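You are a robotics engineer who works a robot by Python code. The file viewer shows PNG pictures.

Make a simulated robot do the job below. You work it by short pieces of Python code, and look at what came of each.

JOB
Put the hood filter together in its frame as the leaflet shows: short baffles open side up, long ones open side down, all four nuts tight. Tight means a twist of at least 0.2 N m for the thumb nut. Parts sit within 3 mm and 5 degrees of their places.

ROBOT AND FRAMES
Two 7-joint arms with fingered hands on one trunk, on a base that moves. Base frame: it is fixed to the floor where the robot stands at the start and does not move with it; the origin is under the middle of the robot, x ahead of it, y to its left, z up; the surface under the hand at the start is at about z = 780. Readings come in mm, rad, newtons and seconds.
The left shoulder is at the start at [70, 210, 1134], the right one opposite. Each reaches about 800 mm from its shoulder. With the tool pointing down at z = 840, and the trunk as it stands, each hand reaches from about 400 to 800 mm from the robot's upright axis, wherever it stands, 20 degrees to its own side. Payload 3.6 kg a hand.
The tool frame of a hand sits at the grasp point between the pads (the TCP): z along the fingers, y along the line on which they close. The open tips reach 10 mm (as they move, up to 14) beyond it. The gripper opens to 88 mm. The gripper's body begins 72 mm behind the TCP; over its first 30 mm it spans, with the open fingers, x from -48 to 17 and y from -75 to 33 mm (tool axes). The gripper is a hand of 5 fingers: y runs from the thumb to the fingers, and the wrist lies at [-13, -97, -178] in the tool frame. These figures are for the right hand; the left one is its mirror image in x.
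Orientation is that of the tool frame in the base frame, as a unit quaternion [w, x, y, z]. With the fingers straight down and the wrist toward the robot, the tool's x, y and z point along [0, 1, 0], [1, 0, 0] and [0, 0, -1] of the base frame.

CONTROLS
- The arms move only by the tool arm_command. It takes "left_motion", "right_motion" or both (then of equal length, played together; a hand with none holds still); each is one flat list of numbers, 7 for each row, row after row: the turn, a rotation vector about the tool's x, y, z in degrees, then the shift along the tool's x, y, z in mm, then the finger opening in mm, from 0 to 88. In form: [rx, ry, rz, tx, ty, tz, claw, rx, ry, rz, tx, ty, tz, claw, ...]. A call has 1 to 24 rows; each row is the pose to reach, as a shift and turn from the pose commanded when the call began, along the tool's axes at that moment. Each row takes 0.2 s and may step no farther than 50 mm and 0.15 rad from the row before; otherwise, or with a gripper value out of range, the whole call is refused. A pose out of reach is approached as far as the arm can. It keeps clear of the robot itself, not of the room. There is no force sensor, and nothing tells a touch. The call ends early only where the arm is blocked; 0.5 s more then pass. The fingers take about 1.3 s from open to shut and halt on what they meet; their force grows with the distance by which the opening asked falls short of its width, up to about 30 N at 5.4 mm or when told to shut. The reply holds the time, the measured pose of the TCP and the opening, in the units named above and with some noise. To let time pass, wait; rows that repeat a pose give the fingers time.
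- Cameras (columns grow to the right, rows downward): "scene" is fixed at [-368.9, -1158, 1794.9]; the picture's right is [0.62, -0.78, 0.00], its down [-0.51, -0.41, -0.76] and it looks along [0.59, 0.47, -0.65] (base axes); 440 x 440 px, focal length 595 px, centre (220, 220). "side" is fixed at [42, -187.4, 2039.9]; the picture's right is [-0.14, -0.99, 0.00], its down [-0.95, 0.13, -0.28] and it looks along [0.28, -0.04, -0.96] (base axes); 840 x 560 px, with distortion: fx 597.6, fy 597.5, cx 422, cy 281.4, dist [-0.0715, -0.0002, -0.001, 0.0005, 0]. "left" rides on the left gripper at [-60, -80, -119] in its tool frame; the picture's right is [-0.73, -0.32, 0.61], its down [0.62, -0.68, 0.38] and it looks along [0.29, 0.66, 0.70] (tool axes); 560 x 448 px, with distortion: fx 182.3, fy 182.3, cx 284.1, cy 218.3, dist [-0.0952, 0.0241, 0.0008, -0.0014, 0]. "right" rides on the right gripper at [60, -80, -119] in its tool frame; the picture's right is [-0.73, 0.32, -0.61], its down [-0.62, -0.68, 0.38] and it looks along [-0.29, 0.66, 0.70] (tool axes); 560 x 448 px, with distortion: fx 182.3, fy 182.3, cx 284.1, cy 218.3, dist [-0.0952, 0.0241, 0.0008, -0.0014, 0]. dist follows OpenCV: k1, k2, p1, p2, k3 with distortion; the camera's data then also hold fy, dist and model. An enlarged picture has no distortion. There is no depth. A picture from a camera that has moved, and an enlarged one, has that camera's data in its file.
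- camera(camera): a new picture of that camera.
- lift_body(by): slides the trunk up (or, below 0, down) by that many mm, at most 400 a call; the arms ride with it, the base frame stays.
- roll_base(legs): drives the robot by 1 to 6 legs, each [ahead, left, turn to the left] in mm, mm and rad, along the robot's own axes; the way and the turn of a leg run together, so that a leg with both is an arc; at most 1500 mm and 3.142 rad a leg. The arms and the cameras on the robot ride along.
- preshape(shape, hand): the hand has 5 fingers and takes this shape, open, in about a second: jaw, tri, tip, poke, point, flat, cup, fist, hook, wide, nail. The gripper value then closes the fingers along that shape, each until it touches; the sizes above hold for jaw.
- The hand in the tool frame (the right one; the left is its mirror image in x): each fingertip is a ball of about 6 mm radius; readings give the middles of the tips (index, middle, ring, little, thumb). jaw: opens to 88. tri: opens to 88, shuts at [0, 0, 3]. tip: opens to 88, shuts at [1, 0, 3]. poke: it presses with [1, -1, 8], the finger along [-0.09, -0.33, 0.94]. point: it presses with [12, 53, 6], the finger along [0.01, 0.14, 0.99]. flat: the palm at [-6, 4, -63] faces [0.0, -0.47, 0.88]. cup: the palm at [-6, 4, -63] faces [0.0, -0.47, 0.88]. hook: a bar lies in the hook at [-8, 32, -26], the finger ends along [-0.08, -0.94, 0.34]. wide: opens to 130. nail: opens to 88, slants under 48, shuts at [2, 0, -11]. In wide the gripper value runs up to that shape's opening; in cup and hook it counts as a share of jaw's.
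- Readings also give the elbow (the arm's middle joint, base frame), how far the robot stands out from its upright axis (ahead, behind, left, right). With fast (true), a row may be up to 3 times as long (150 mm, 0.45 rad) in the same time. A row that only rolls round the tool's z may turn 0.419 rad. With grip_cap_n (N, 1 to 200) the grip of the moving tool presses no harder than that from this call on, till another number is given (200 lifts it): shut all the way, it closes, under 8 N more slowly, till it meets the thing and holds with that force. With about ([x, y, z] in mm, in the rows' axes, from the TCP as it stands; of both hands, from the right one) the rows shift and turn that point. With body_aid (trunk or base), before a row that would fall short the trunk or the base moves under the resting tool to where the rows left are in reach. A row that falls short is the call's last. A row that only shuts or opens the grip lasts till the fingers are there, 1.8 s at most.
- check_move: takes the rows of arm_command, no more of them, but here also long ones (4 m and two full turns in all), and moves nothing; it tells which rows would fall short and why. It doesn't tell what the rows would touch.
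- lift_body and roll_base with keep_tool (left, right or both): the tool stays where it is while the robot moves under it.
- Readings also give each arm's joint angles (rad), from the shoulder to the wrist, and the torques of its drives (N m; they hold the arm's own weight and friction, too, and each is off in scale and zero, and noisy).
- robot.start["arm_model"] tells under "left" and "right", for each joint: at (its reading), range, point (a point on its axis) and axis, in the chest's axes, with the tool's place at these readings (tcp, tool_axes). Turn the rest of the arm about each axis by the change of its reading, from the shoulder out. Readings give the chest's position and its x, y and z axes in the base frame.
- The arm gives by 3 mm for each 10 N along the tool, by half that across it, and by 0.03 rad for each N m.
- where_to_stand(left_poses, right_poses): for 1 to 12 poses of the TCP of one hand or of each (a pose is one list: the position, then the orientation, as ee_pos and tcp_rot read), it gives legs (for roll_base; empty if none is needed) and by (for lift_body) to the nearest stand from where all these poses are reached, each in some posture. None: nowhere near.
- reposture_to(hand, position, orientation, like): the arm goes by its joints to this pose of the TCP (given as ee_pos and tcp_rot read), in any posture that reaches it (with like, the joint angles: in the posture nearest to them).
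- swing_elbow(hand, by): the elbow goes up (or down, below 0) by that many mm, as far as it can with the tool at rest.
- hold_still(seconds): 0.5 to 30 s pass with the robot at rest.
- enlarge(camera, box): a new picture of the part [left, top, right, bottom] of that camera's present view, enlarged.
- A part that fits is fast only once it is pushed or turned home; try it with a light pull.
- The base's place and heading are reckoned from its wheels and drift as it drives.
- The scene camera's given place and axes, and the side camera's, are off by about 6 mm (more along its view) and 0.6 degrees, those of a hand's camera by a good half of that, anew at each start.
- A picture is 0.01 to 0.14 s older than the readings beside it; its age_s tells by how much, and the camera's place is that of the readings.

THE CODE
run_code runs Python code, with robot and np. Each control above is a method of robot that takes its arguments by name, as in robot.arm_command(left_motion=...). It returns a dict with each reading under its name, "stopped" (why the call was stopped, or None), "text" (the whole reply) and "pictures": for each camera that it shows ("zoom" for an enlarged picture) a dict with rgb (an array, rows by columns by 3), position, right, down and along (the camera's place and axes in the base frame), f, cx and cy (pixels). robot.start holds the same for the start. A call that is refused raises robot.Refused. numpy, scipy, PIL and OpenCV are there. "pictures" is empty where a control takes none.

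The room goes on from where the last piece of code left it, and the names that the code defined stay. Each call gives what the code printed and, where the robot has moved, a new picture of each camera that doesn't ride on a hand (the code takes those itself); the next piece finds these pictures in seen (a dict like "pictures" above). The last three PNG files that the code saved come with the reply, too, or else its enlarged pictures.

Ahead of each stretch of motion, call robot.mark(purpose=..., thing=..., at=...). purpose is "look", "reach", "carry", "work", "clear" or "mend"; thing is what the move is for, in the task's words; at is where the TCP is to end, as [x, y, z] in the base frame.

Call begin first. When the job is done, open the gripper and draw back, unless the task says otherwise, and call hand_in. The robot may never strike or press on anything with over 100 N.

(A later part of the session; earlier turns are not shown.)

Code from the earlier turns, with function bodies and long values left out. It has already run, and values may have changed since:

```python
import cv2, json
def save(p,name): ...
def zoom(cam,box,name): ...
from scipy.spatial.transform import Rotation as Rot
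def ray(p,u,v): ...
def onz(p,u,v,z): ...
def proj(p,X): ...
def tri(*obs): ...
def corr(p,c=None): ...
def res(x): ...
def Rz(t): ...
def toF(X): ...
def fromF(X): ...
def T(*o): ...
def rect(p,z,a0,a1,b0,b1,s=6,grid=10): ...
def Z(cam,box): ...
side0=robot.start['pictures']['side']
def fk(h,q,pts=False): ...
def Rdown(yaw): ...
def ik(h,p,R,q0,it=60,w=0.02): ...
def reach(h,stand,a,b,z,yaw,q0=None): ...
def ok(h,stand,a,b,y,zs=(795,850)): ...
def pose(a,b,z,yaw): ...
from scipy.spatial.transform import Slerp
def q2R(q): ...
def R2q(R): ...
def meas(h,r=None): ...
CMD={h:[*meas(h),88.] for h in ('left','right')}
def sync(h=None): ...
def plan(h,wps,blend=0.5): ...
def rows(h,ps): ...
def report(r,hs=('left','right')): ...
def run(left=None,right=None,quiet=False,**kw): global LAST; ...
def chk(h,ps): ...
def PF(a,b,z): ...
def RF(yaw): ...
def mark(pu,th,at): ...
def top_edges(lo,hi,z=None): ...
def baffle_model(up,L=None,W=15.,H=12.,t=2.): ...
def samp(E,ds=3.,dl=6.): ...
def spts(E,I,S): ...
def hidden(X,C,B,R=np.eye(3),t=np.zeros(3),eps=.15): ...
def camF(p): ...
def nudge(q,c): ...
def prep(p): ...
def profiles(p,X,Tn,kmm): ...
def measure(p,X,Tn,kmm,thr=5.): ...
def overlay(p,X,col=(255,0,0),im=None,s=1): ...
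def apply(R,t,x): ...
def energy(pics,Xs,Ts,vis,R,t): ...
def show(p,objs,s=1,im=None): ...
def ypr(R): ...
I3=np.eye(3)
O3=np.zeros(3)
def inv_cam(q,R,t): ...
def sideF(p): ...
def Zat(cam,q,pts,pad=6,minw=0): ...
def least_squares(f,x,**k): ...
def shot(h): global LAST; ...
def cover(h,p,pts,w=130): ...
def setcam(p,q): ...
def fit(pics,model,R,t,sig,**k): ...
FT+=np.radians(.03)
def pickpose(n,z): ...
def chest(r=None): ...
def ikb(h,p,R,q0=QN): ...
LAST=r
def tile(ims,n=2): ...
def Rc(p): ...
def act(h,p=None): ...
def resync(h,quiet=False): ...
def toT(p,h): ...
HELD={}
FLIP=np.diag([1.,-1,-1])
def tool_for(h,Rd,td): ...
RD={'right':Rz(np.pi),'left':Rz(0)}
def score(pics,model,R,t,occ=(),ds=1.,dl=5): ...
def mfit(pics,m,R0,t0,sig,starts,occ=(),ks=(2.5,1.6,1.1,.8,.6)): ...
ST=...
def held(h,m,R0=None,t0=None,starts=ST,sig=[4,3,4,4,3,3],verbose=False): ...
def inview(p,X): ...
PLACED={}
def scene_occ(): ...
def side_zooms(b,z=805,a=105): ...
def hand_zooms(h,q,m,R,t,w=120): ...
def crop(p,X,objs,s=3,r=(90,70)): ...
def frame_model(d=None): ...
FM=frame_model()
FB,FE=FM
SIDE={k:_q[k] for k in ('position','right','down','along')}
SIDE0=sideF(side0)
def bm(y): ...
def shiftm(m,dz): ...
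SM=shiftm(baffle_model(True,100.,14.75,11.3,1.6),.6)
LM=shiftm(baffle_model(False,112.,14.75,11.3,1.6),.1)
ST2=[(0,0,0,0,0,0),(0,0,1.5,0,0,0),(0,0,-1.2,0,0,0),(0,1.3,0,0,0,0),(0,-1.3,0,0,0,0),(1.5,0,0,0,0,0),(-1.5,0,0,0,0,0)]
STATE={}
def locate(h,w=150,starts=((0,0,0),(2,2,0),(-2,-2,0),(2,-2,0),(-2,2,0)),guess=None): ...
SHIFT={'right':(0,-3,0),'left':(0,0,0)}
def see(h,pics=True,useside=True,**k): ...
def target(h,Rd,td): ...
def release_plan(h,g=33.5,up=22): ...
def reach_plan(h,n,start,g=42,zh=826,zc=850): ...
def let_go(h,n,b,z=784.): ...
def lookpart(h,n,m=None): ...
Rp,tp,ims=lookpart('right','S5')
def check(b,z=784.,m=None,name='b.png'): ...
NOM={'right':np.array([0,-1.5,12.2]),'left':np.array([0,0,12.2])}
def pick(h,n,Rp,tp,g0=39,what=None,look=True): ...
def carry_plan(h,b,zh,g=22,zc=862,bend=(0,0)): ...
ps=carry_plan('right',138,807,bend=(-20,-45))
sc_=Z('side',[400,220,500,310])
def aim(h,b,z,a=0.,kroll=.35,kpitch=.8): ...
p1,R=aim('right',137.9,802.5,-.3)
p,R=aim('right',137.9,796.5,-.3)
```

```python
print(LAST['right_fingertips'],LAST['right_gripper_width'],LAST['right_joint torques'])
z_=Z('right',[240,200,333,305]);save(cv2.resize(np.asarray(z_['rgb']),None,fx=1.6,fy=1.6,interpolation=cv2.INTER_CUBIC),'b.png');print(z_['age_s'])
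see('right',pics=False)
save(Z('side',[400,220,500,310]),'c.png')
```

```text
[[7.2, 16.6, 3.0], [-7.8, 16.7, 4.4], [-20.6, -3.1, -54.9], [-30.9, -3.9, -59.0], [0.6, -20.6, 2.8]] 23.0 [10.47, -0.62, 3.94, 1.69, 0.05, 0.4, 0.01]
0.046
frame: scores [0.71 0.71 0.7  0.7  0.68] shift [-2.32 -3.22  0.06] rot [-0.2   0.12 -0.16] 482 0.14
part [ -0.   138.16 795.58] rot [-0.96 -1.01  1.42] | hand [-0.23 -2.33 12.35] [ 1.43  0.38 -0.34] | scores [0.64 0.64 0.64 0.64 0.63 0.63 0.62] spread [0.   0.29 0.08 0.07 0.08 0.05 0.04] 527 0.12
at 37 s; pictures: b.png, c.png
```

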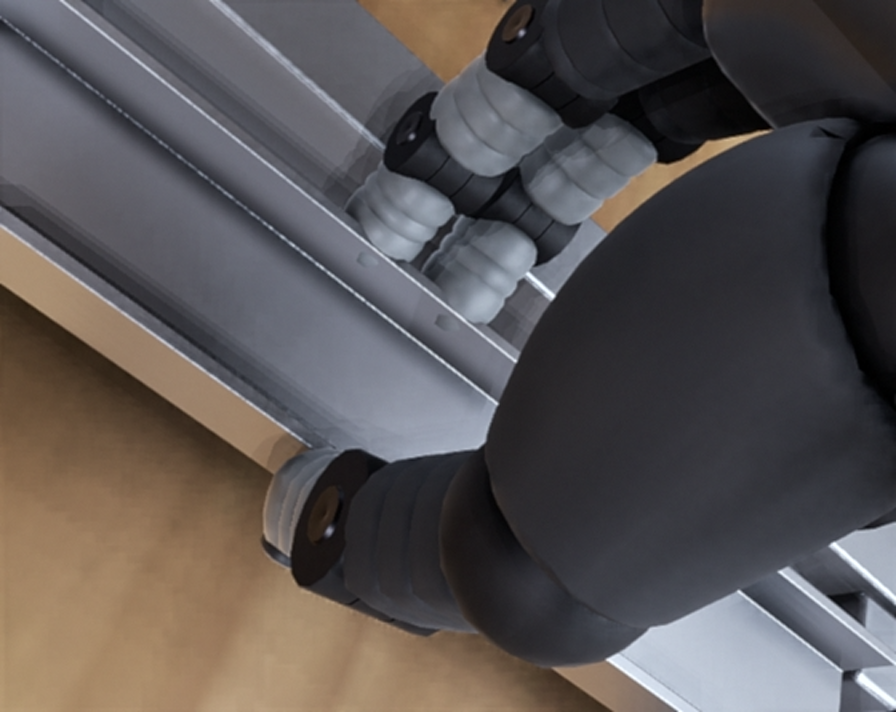

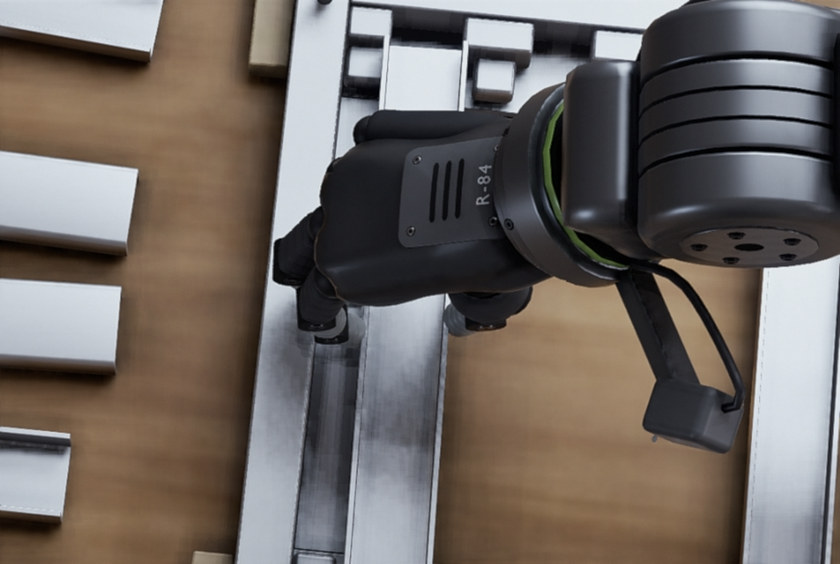

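```python
p,R=aim('right',137.9,796.2,-.2)
run(right=[(p,R,22),(p,R,22)]);print(LAST['right_fingertips']);see('right')
```

```text
right t 37.9 F [ -3.18 136.12 808.6 ] err [-1.74 -0.54  0.07] [0.05 0.14 0.35] w 23.3 q [ 1.13  0.6  -1.56  1.97  1.08 -0.84  0.08]
[[8.5, 18.1, 4.2], [-7.8, 16.7, 4.4], [-20.6, -3.1, -54.9], [-30.9, -3.9, -59.0], [0.3, -20.4, 2.1]]
frame: scores [0.71 0.71 0.7  0.7  0.69] shift [-1.47 -3.53 -1.19] rot [-0.02 -0.06  0.02] 522 0.13
part [ -0.64 138.13 796.78] rot [-1.17  0.65 -0.23] | hand [ 0.74 -2.82 11.47] [ 1.75  1.3  -0.17] | scores [0.61 0.59 0.59 0.59 0.59 0.59 0.54] spread [0.   0.31 0.31 0.31 0.32 0.31 1.71] 503 0.11
at 38 s; pictures: scene, side, a.png
```

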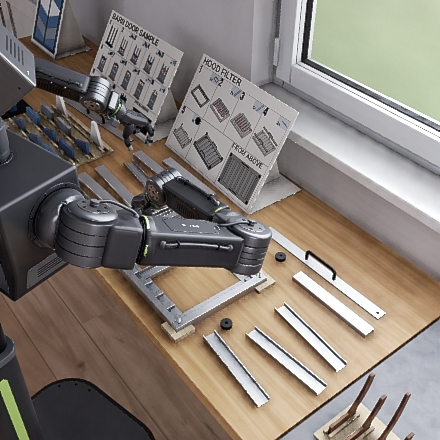

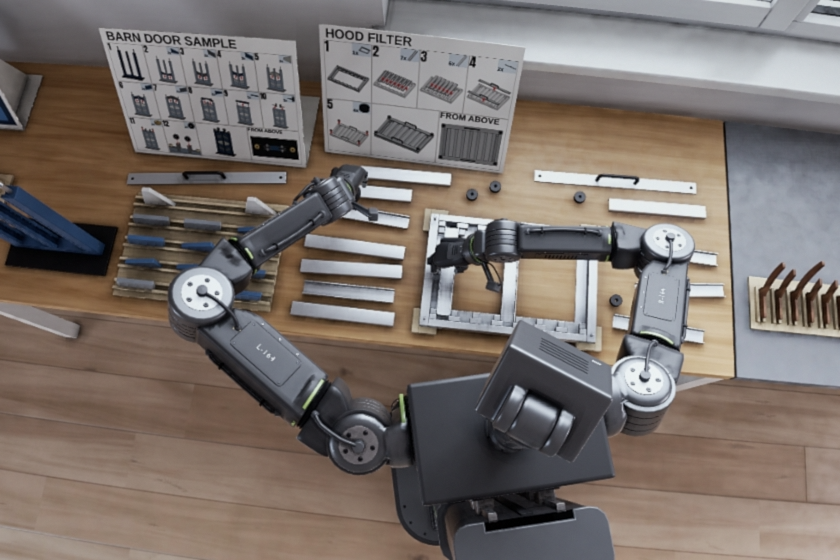

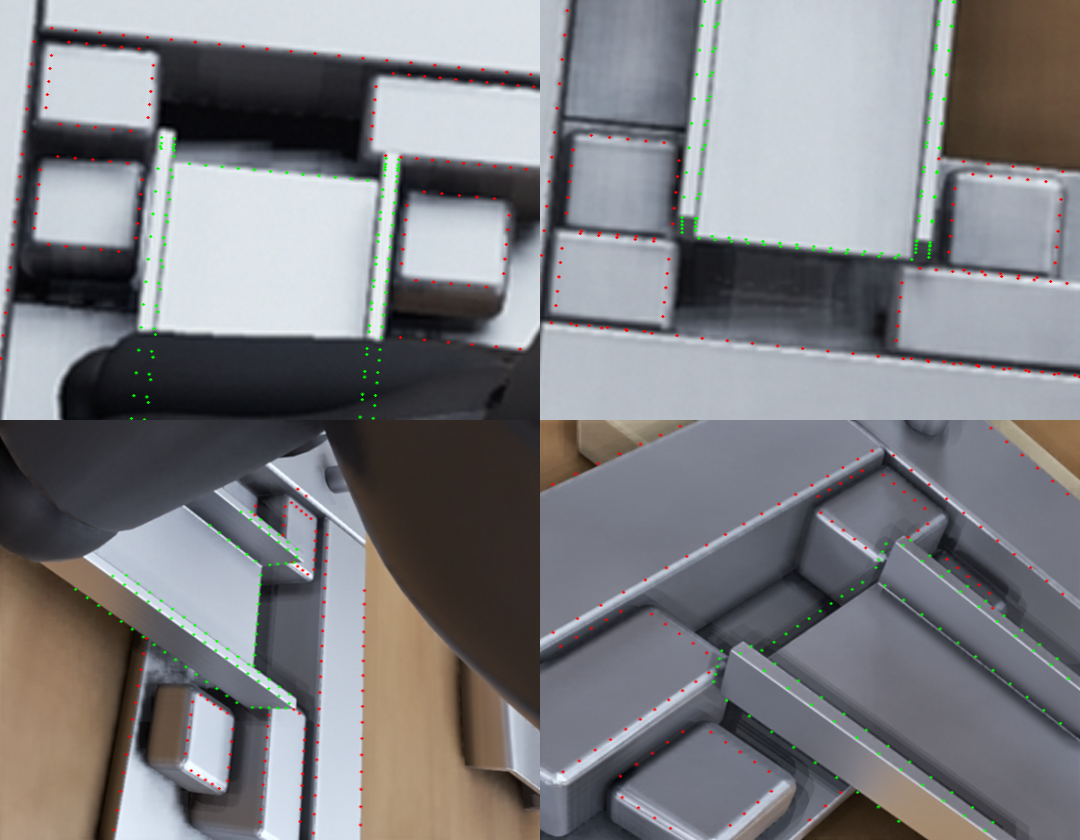

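```python
p,R=aim('right',138.0,787.3,-.6,kroll=0,kpitch=.5)
run(right=plan('right',[(p,R,22,4)],blend=0));print(LAST['right_fingertips']);see('right')
```

```text
right t 39.1 F [ -4.5  135.18 803.3 ] err [-3.15 -0.94  4.24] [ 0.65  0.04 -0.01] w 24.5 q [ 1.12  0.6  -1.56  1.96  1.07 -0.82  0.07]
[[7.3, 16.6, 2.3], [-7.8, 17.7, 2.5], [-20.6, -3.1, -54.9], [-30.9, -3.9, -59.0], [-0.6, -20.4, 1.5]]
frame: scores [0.7  0.69 0.69 0.68 0.67] shift [-1.3  -3.39 -0.12] rot [-0.03  0.28  0.1 ] 517 0.13
part [  0.07 137.5  790.72] rot [ 0.69 -2.2  -0.72] | hand [-0.82 -2.64 11.78] [ 0.49 -0.97  0.4 ] | scores [0.63 0.63 0.63 0.63 0.63 0.53 0.51] spread [0.   0.   0.   0.   0.   2.83 1.14] 524 0.14
at 39 s; pictures: scene, side, a.png
```

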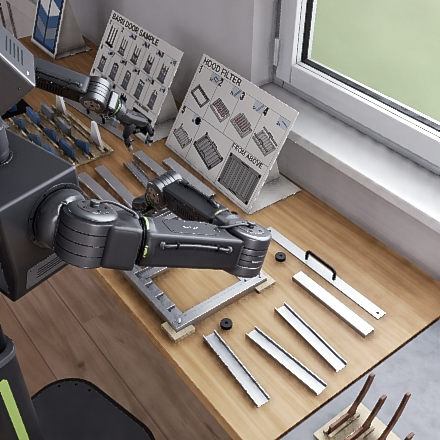

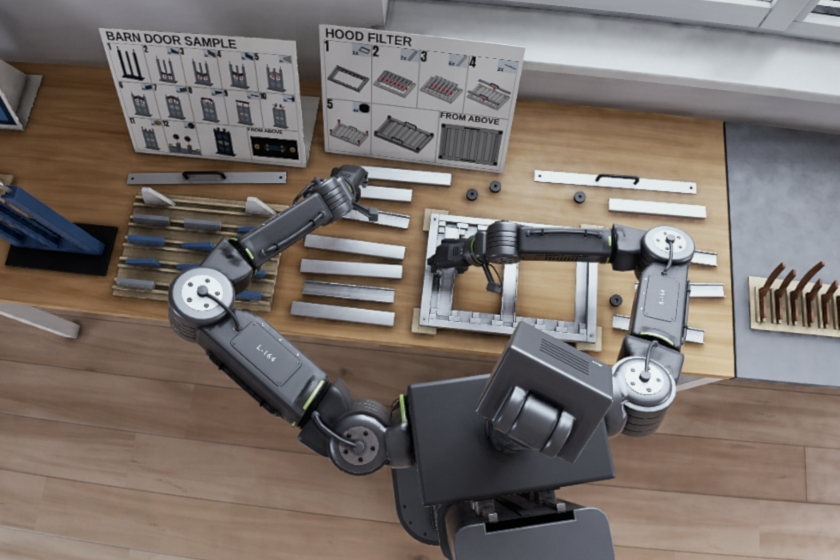

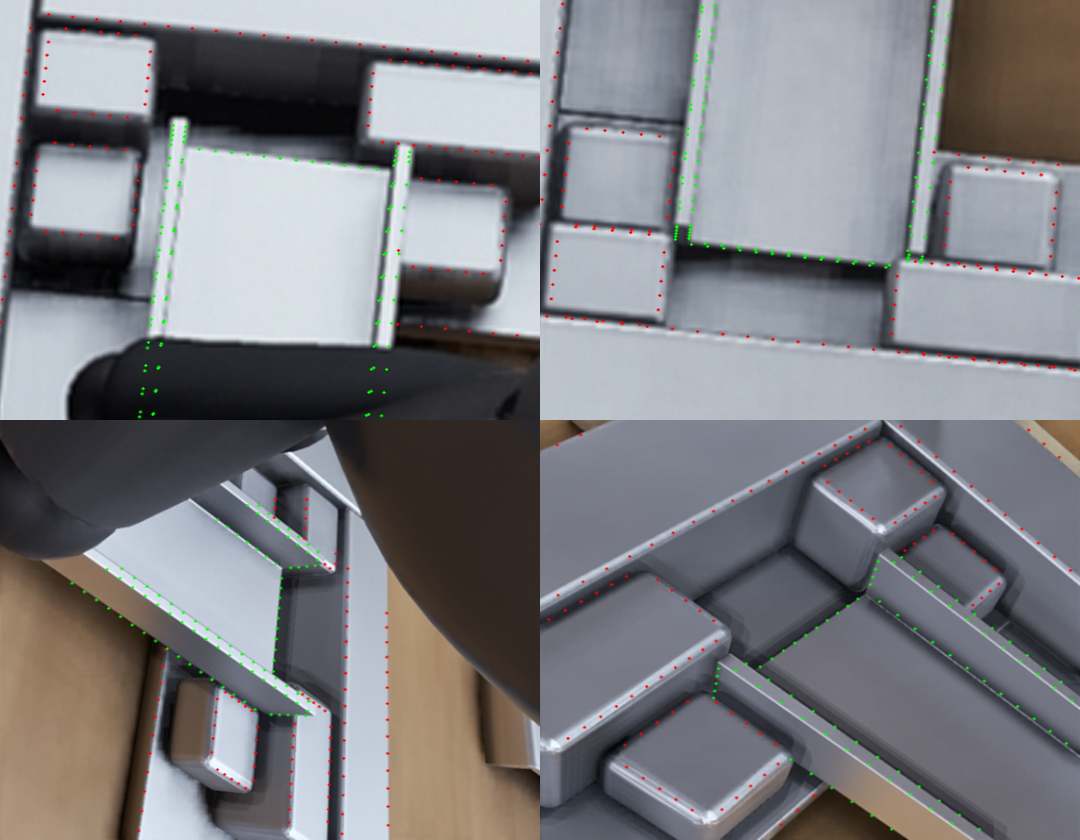

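```python
def rel(h,d=(0,0,0),rot=(0,0,0),base=None):
    """pose shifted along the frame's axes and turned (degrees) about the TCP"""
    p0,R0,_=base or CMD[h];A=Rz(FT);return p0+A@np.array(d,float),Rot.from_rotvec(A@np.radians(rot)).as_matrix()@R0
mark('mend','short baffle',CMD['right'][0])
ps=[(*rel('right',(0,0,4.5)),22),(*rel('right',(0,.8,4.8),(0,0,.6)),22),(*rel('right',(0,.8,4.8),(0,0,.6)),22),(*rel('right',(0,.8,2.2),(0,0,.6)),22),(*rel('right',(0,.8,0),(0,0,.6)),22)]
run(right=ps);print(LAST['right_fingertips']);see('right')
```

```text
right t 40.8 F [ -4.   136.95 802.6 ] err [-2.44 -0.12  3.54] [ 0.75 -0.09 -0.03] w 23.6 q [ 1.12  0.6  -1.56  1.96  1.07 -0.82  0.06]
[[7.3, 16.6, 2.3], [-6.3, 16.7, 2.8], [-20.6, -4.0, -53.9], [-31.3, -5.2, -57.7], [-0.9, -20.5, 3.1]]
frame: scores [0.68 0.68 0.68 0.67 0.66] shift [-2.47 -3.06  0.73] rot [-0.19  0.   -0.03] 514 0.15
part [  0.19 138.43 790.35] rot [ 1.02 -1.47 -0.27] | hand [-0.08 -2.34 12.23] [ 0.47 -0.38  0.58] | scores [0.64 0.64 0.64 0.64 0.64 0.64 0.64] spread [0.   0.01 0.02 0.02 0.02 0.01 0.01] 525 0.13
at 41 s; pictures: scene, side, a.png
```

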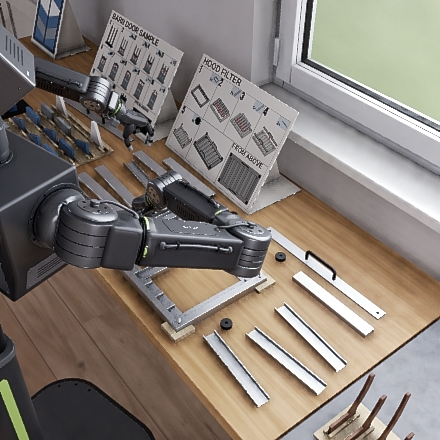

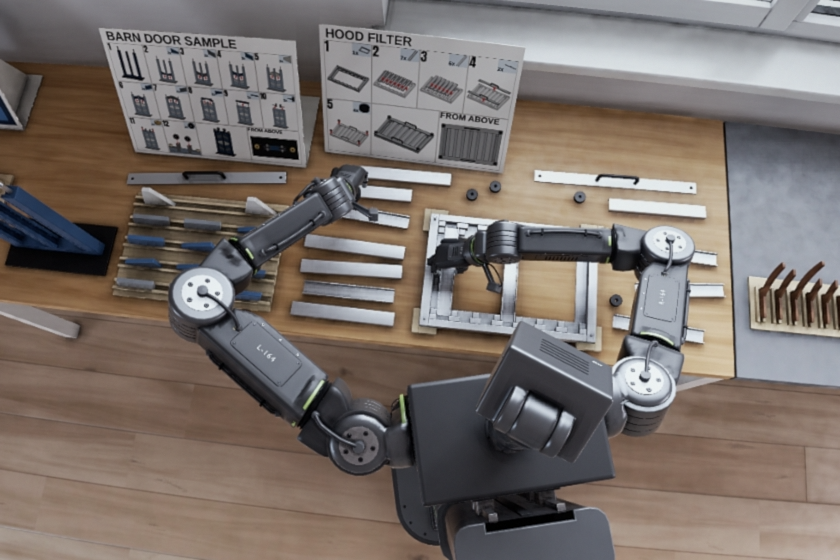

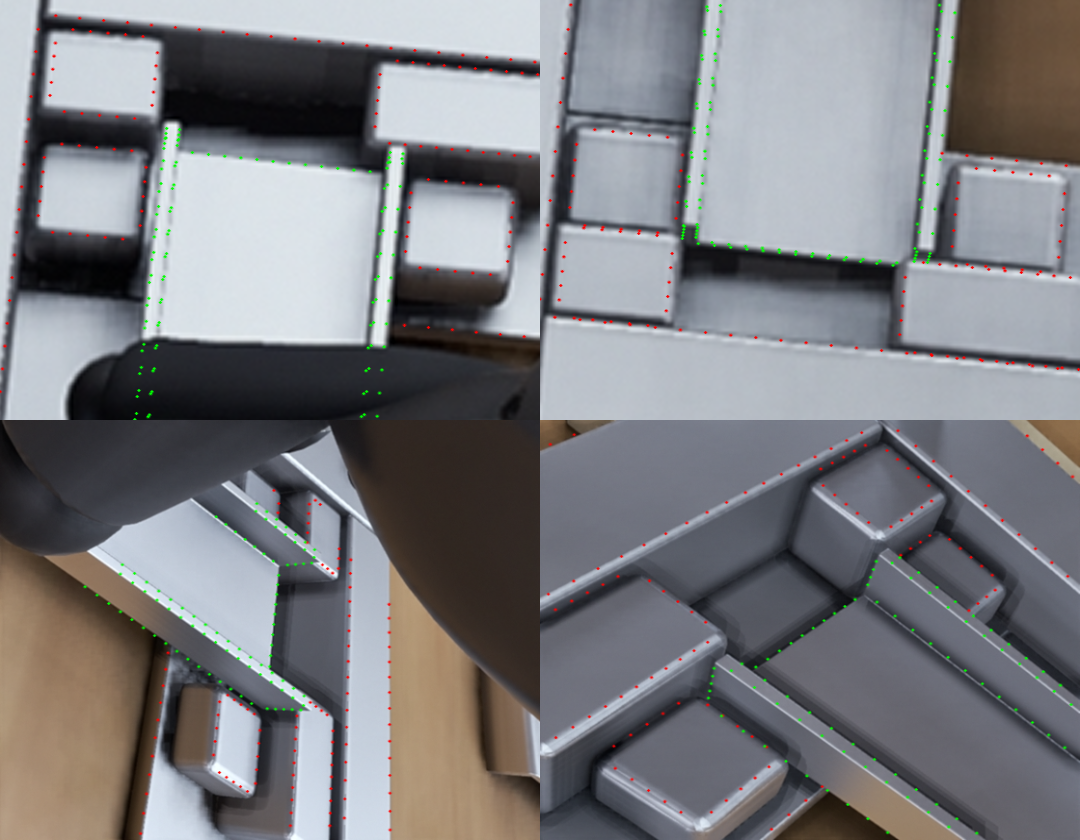

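```python
ql=camF(shot('left'));save(ql,'a.png');z_=Zat('left',ql,[[0,165,805]]);save(cv2.resize(np.asarray(z_['rgb']),None,fx=1.6,fy=1.6,interpolation=cv2.INTER_CUBIC),'b.png')
z1_=Z('right',[240,185,333,260]);z2_=Z('side',[405,235,475,282]);save(np.vstack([cv2.resize(np.asarray(z1_['rgb']),(840,668)),np.asarray(z2_['rgb'])]),'c.png');print(LAST['right_joint torques'])
```

```text
[7.47, 0.92, 1.53, 0.4, 0.13, -0.19, -0.04]
at 41 s; pictures: a.png, b.png, c.png
```

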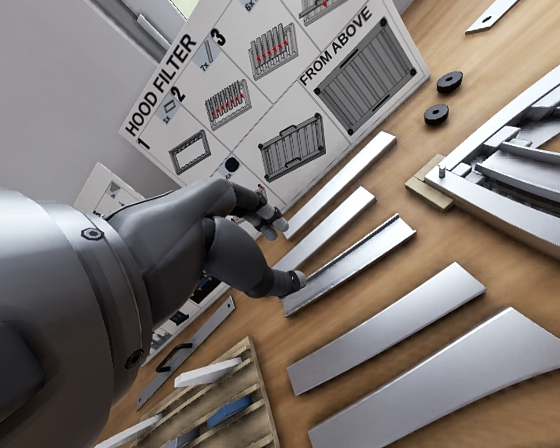

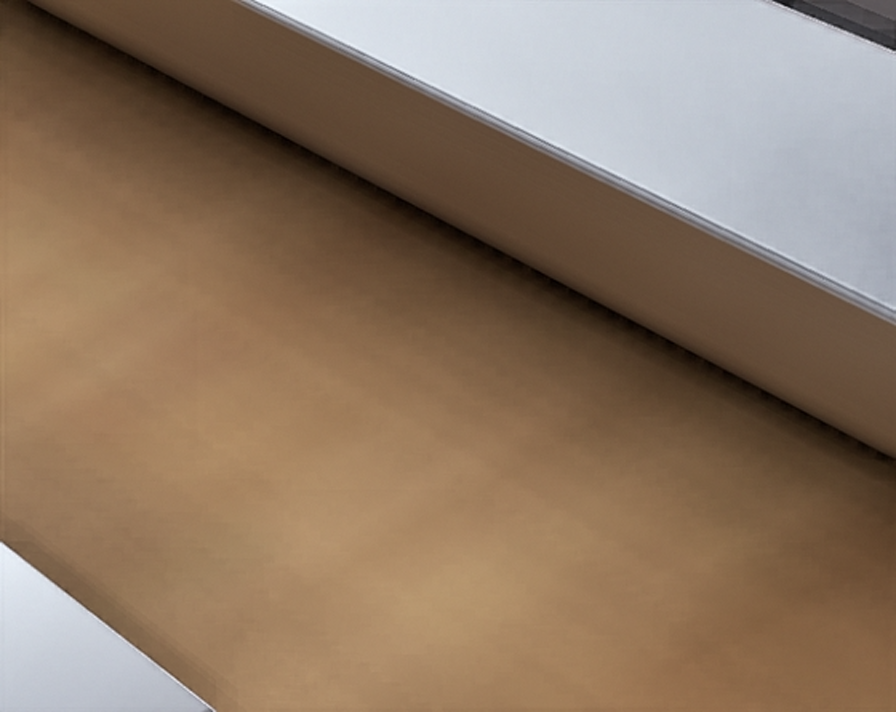

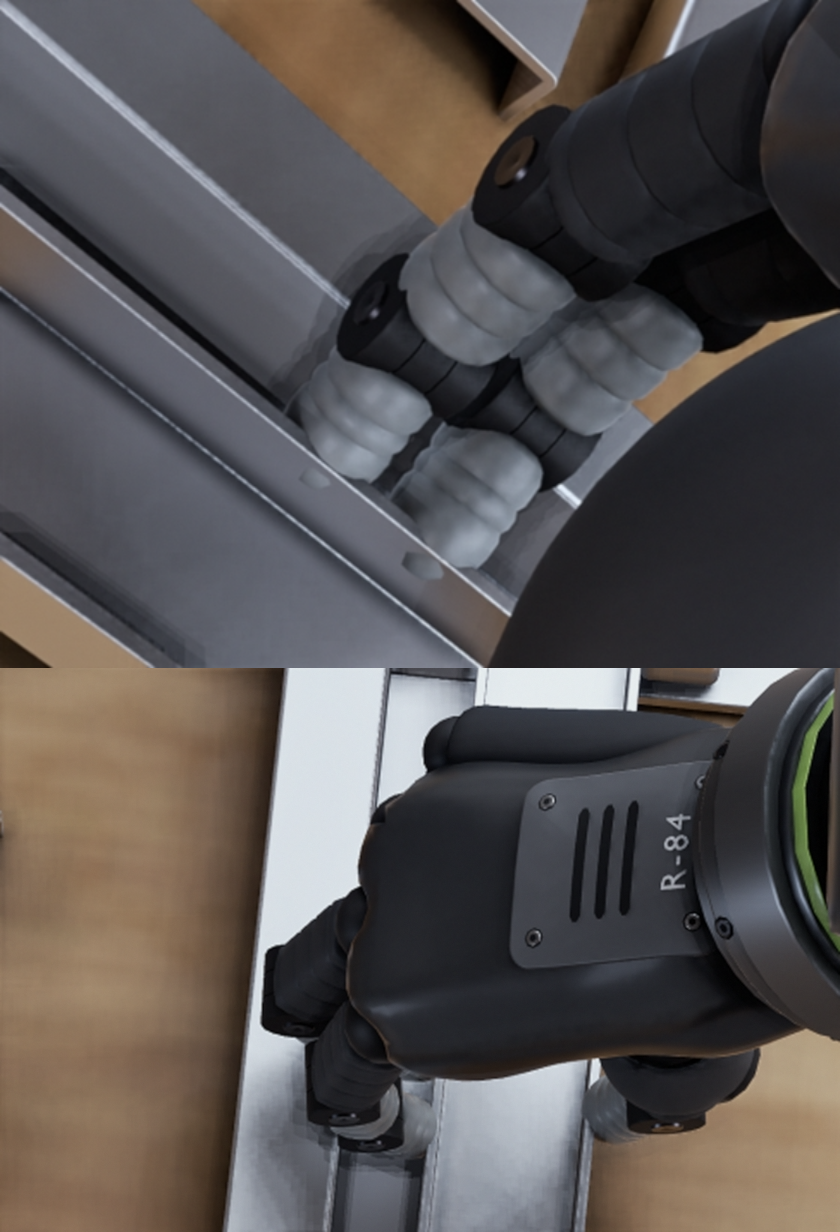

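```python
p,R=rel('right',(-.2,-.1,2.8),(0,1.3,.2))
run(right=[(p,R,22),(p,R,22)]);print(LAST['right_joint torques']);see('right')
```

```text
right t 41.8 F [ -3.83 137.09 804.2 ] err [-2.02  0.03  2.34] [0.38 0.16 0.11] w 21.6 q [ 1.13  0.59 -1.56  1.95  1.12 -0.82  0.04]
[9.8, 0.7, 3.01, 0.46, 0.07, 0.24, -0.07]
frame: scores [0.71 0.69 0.69 0.68 0.68] shift [-1.78 -2.65  1.  ] rot [-0.04  0.    0.03] 570 0.13
part [ -0.81 138.2  791.6 ] rot [-0.73  0.85 -0.29] | hand [ 0.3  -2.78 11.81] [1.57 0.4  0.76] | scores [0.63 0.62 0.62 0.62 0.61 0.6  0.54] spread [0.   0.12 0.16 0.17 0.21 0.39 1.25] 538 0.16
at 42 s; pictures: scene, side, a.png
```

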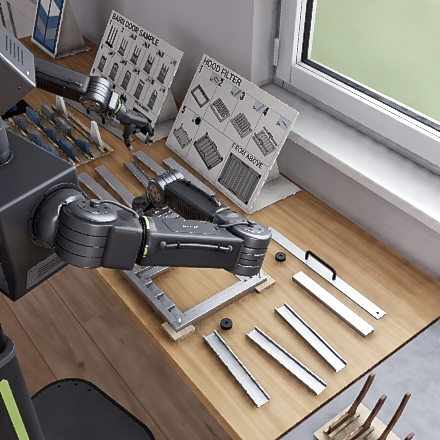

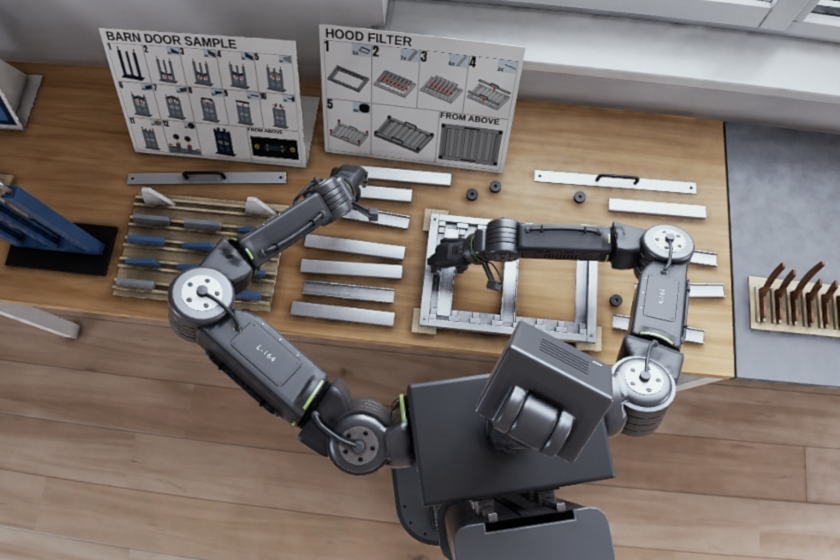

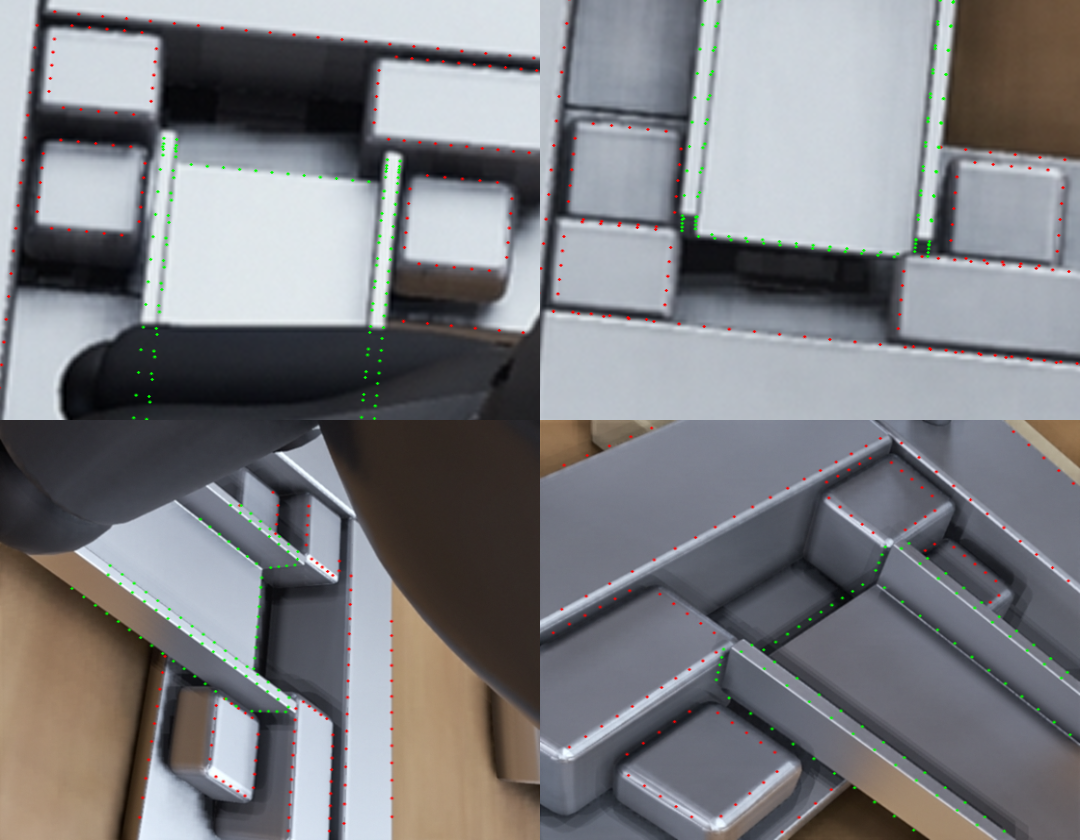

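```python
p,R=rel('right',(.3,-.2,-.6),(0,-.6,.1))
mark('clear','short baffle',p+[0,0,45])
ps=[(p,R,22),(p,R,22),(p,R,31.5),(p+[0,0,3],R,32),(p+[0,0,9],R,33),(p+[0,0,25],R,34),(p+[0,0,48],R,36)]
run(right=ps);let_go('right','S5',138)
def seated(h,b,m=None,z=784.):
    """a placed part, from the hand camera and the side camera"""
    m=m or SM;S_=locate(h);t0=np.array([0,b,z]);hz=hand_zooms(h,S_['q'],m,RD[h],t0);sz=side_zooms(b,z+6)
    oc=[(k[0][0],k[1],k[2]) for k in PLACED.values() if abs(k[2][1]-b)>1]+([(FB,I3,O3)] if m is SM else [])
    o=mfit(hz+sz,m,RD[h],t0,[3,3,3,2,2,2],ST2,occ=oc);sc,R,t,inf=o[0]
    print('seated at',t,np.degrees(Rot.from_matrix(R@RD[h].T).as_rotvec()),np.array([k[0] for k in o]),inf['med'])
    ob=[(m,R,t)];L=m[0][:,1,0].max();ims=[crop(zz,t+[s_*(L-5),0,0],ob) for s_,zz in zip((1,-1),sz)]
    for s_ in (1,-1):
        zz=setcam(Zat(h,S_['q'],[t+[s_*(L-3),0,4]]),S_['q']);ims.append(cv2.resize(show(zz,ob),(540,420)))
    save(tile(ims),'a.png')
seated('right',138)
```

```text
right t 44.5 F [ -3.37 136.89 849.1 ] err [-1.87 -0.   -0.16] [ 0.32 -0.04  0.12] w 35.9 q [ 1.2   0.61 -1.51  2.02  1.18 -0.9   0.07]
frame: scores [0.73 0.71 0.71 0.71 0.7 ] shift [-2.03 -4.16 -0.05] rot [-0.13 -0.03  0.02] 638 0.12
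seated at [ -0.12 138.45 784.33] [ 0.6   0.16 -0.12] [0.63 0.63 0.63 0.63 0.63 0.62 0.6 ] 0.18
at 44 s; pictures: scene, side, a.png
```

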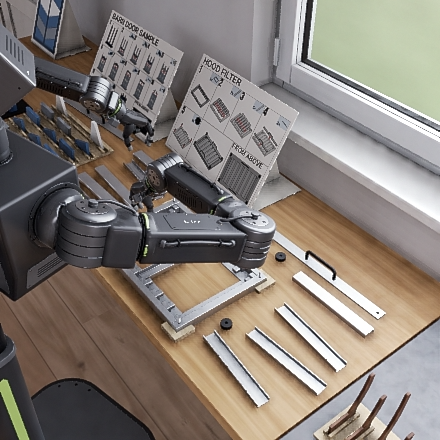

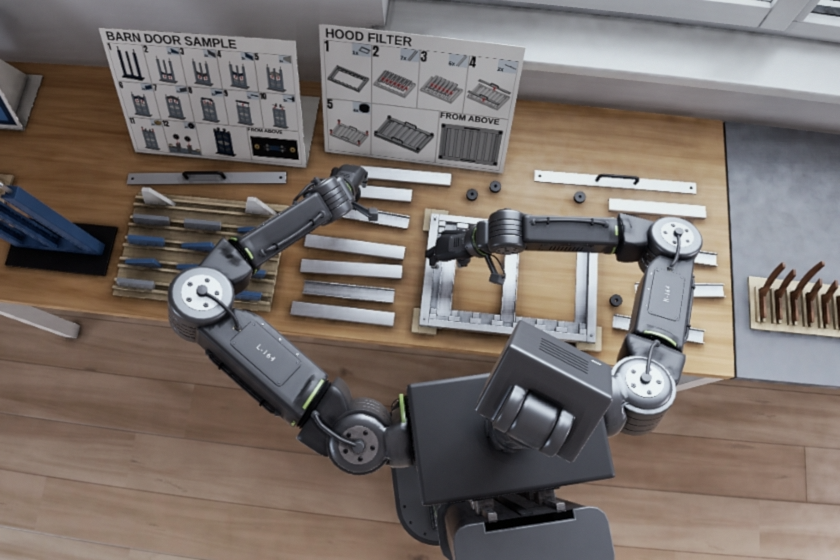

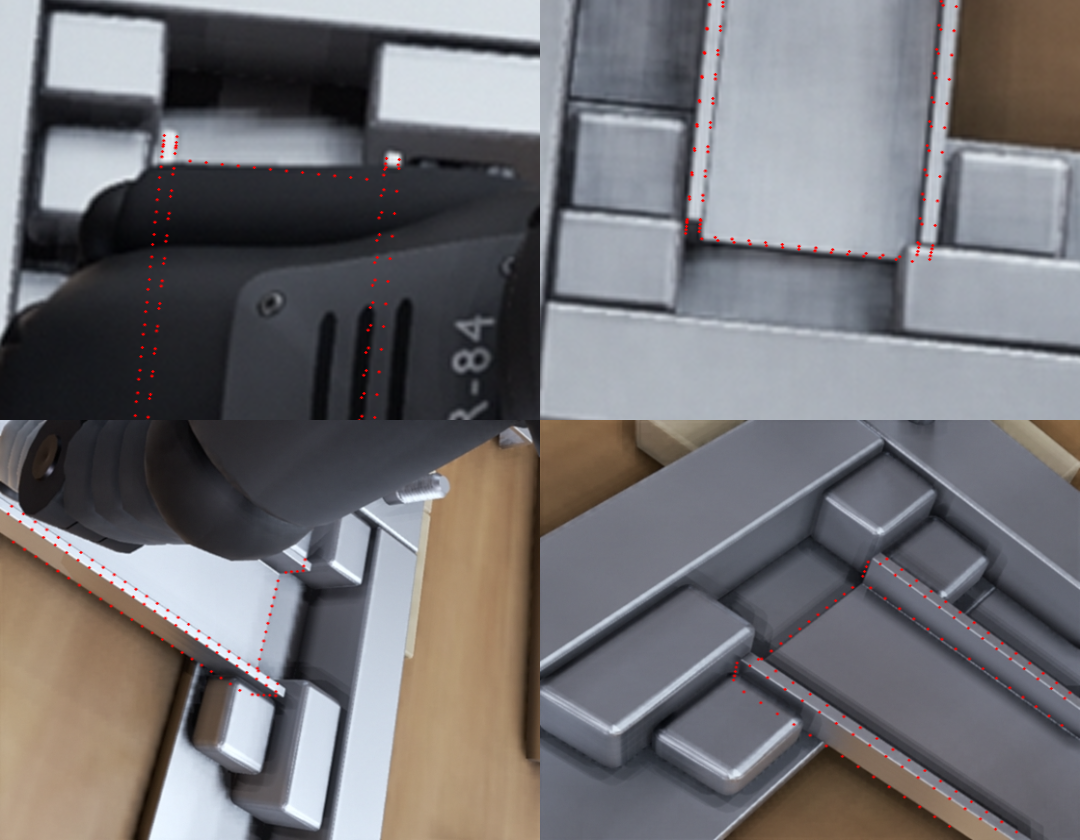

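```python
x_,y_,hd=LAST['robot x, y, heading'];cur=np.array([x_,y_,0.]);print(toF(cur),hd)
new=fromF([-460,0,0]);nh=FT
def pre(p,R,dz=66): 
    A=Rz(hd-nh);return cur+A@(p-new)-[0,0,dz],A@R
mark('reach','short baffle',pickpose('S3',792)[0])
pR=plan('right',[(*pre(*pickpose('S3',925)),42,44)]);pL=plan('left',[(*pre(*pickpose('S7',955)),40,20)])
chk('right',pR);chk('left',pL)
run(left=pL,right=pR)
r=robot.lift_body(by=66);LAST=r
th=nh-hd;D=Rz(-hd)@(new-cur);v=Rz(-th/2)@D*(th/2)/np.sin(th/2);print(v,th)
r=robot.roll_base(legs=[[float(v[0]),float(v[1]),float(th)]]);LAST=r;print(r['text'])
resync('left');resync('right');print(toF([*r['robot x, y, heading'][:2],0]))
```

```text
[-398.78   19.49    0.  ] -0.001
right 10 every row is in reach
right fingertips at the last pose, as now bent (base frame): [[585.0, -669.0, 853.0], [584.0, -683.0, 854.0], [553.0, -696.0, 905.0], [553.0, -706.0, 911.0], [535.0, -674.0, 854.0]]
left 8 every row is in reach
left fingertips at the last pose, as now bent (base frame): [[606.0, 16.0, 887.0], [607.0, 30.0, 887.0], [577.0, 46.0, 936.0], [577.0, 56.0, 942.0], [555.0, 27.0, 888.0]]
left t 47.1 F [ 78.98 482.   888.8 ] err [ 0.27 -1.67 -0.2 ] [-0.07  0.25 -0.33] w 38.6 q [ 1.82  1.13 -2.11  1.72  1.22 -0.7   0.7 ]
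right t 47.1 F [ 224.49 -204.3   857.3 ] err [-2.02 -2.51 -1.7 ] [ 0.49  0.15 -0.1 ] w 40.5 q [ 1.1   1.23 -1.31  1.76  0.97 -0.9   0.74]
[-63.26 -12.05   0.  ] -0.23985543677521748
t: 50.5
left_ee_pos: [579.5, -125.8, 955.2]
left_tcp_rot: [-0.002, 0.814, 0.581, 0.0]
left_gripper_width: 38.6
left_shape: tri
left_fingertips: [[-6.5, 26.3, 2.6], [6.7, 26.7, 3.1], [21.2, -6.4, -45.9], [31.7, -7.0, -52.0], [0.5, -25.9, 2.5]]
left_joint angles: [1.826, 1.131, -2.114, 1.719, 1.206, -0.702, 0.712]
left_joint torques: [13.35, -1.86, 7.17, -0.23, -0.36, 0.33, 0.0]
left_elbow: [276.6, 96.9, 1223.9]
right_ee_pos: [392.0, -801.9, 921.6]
right_tcp_rot: [-0.003, 0.802, 0.597, 0.001]
right_gripper_width: 40.5
right_shape: tri
right_fingertips: [[8.4, 26.7, 4.1], [-6.5, 27.0, 3.1], [-20.6, -6.0, -47.3], [-30.4, -6.7, -51.7], [0.2, -26.9, 3.3]]
right_joint angles: [1.136, 1.232, -1.349, 1.754, 0.97, -0.888, 0.75]
right_joint torques: [9.18, 4.88, 4.21, 0.11, -0.11, 0.25, -0.01]
right_elbow: [7.9, -834.5, 1150.8]
trunk travel left (down, up): [-737.0, 203.0]
robot x, y, heading: [-57.8, -314.0, -0.243]
stands out: [628.0, 267.0, 549.0, 557.0]
chest position: [-52.4, -316.2, 1201.4]
chest axes: [[0.9705, -0.241, -0.0031], [0.241, 0.9705, 0.0], [0.003, -0.0007, 1.0]]
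left actual F [113.7  335.47 957.39] off [  35.38 -148.09   68.39] [  0.04   0.11 -14.02]
right actual F [  92.75 -365.05  922.08] off [-133.1  -163.67   63.08] [  0.23   0.21 -13.82]
[-461.19    0.66    0.  ]
at 50 s; pictures: scene, side
```

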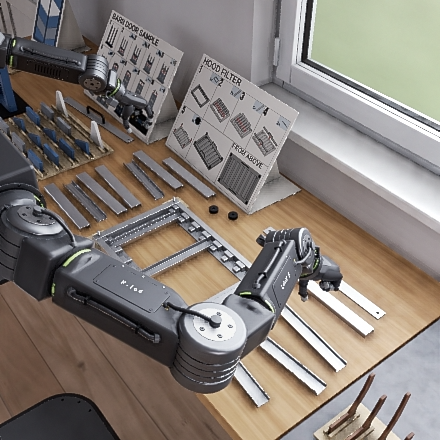

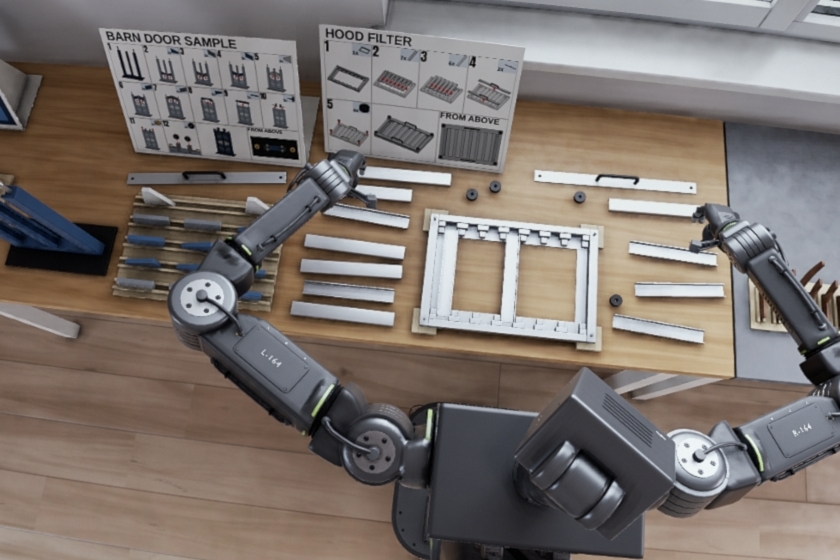

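```python
def side_frame():
    global SIDE,SIDE0
    sp=[sideF(Z('side',b)) for b in ([410,200,550,293],[410,262,550,355],[475,205,615,298],[475,265,615,358])]
    R,t,inf=fit(sp,FM,I3,O3,[2,2,.5,.02,.02,.3],occ=scene_occ(),ks=(1.6,1.2,.9));print('side',R@[0,0,795]+t-[0,0,795],ypr(R),inf['n'],inf['med'])
    _q=inv_cam(SIDE0,R,t);SIDE={k:_q[k] for k in ('position','right','down','along')};SIDE0=sideF(side0);return sp
sp=side_frame();save(tile([show(sideF(z),[(FM,I3,O3)]) for z in sp]),'a.png')
big=[(a,b,0) for a in (-5,0,5) for b in (-5,0,5)]
Sr=locate('right',starts=big,guess=(0,0,0));Sl=locate('left',starts=big,guess=(0,0,0))
```

```text
side [ 0.16  0.01 -0.43] [-0.02 -0.08  0.  ] 1611 0.11
frame: scores [0.75 0.7  0.69 0.68 0.43 0.42 0.4  0.37 0.17] shift [-3.63 -2.81  0.81] rot [ 0.06 -1.19 -0.18] 133 0.15
frame: scores [0.82 0.6  0.54 0.41 0.4  0.32 0.25 0.25 0.2 ] shift [-0.6  -3.07 -0.54] rot [ 0.83 -1.53  0.12] 212 0.14
at 50 s; pictures: a.png
```

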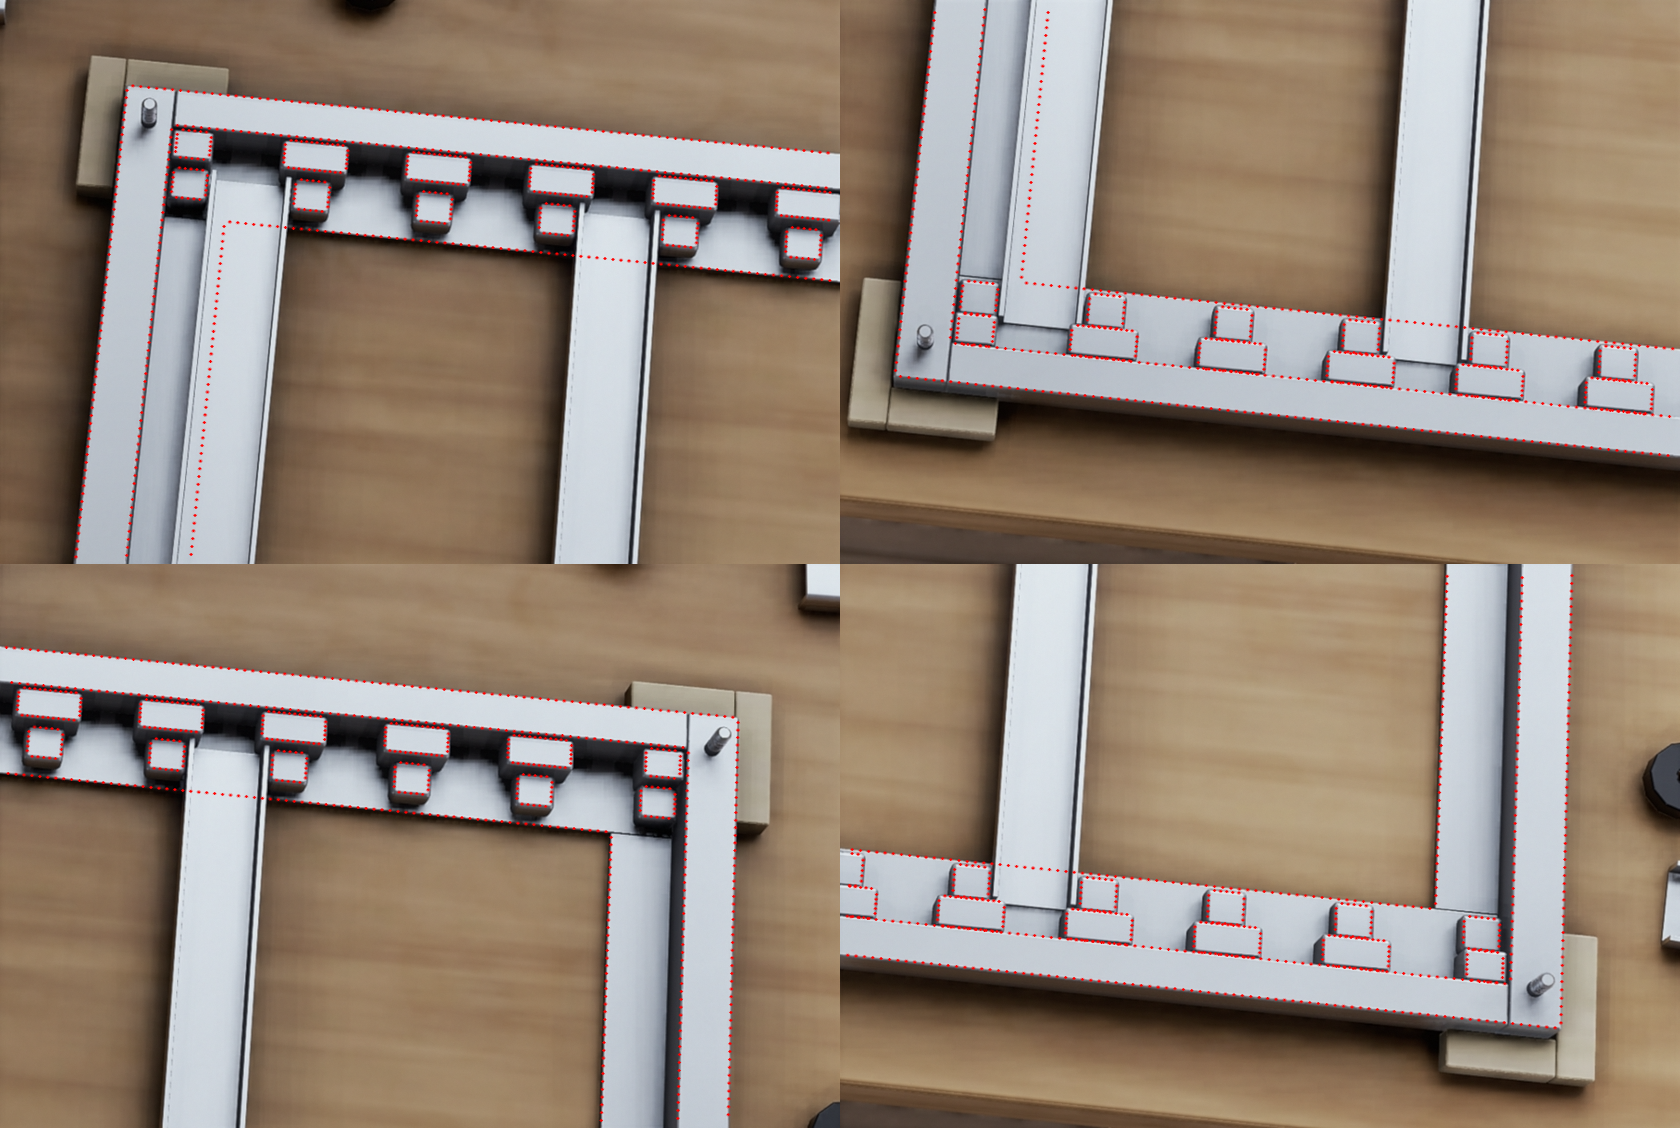

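```python
FC=fromF([-1.5,-2.5,0])[:2]
p,R=pickpose('S3',826);run(right=plan('right',[(p,R,41,24)]));resync('right')
Rp,tp,ims=lookpart('right','S3');save(tile(ims),'a.png')
```

```text
right t 52.1 F [  93.48 -363.68  826.4 ] err [-0.96 -0.53  0.4 ] [ 0.14 -0.18  0.06] w 40.5 q [ 0.96  1.13 -1.38  1.6   0.79 -0.69  0.85]
right actual F [  93.48 -362.8   826.39] off [-0.8   0.13  0.39] [-0.03 -0.19 -0.08]
S3 seen [  93.86 -362.97  780.64] [87.05 -0.   -0.  ] d [-0.42 -0.04 -0.16] 232 0.1 scores [0.73 0.73 0.73 0.73 0.73 0.73 0.73 0.73 0.73] spread [0.   0.   0.   0.   0.01 0.11 0.01 0.   0.  ]
at 52 s; pictures: scene, side, a.png
```

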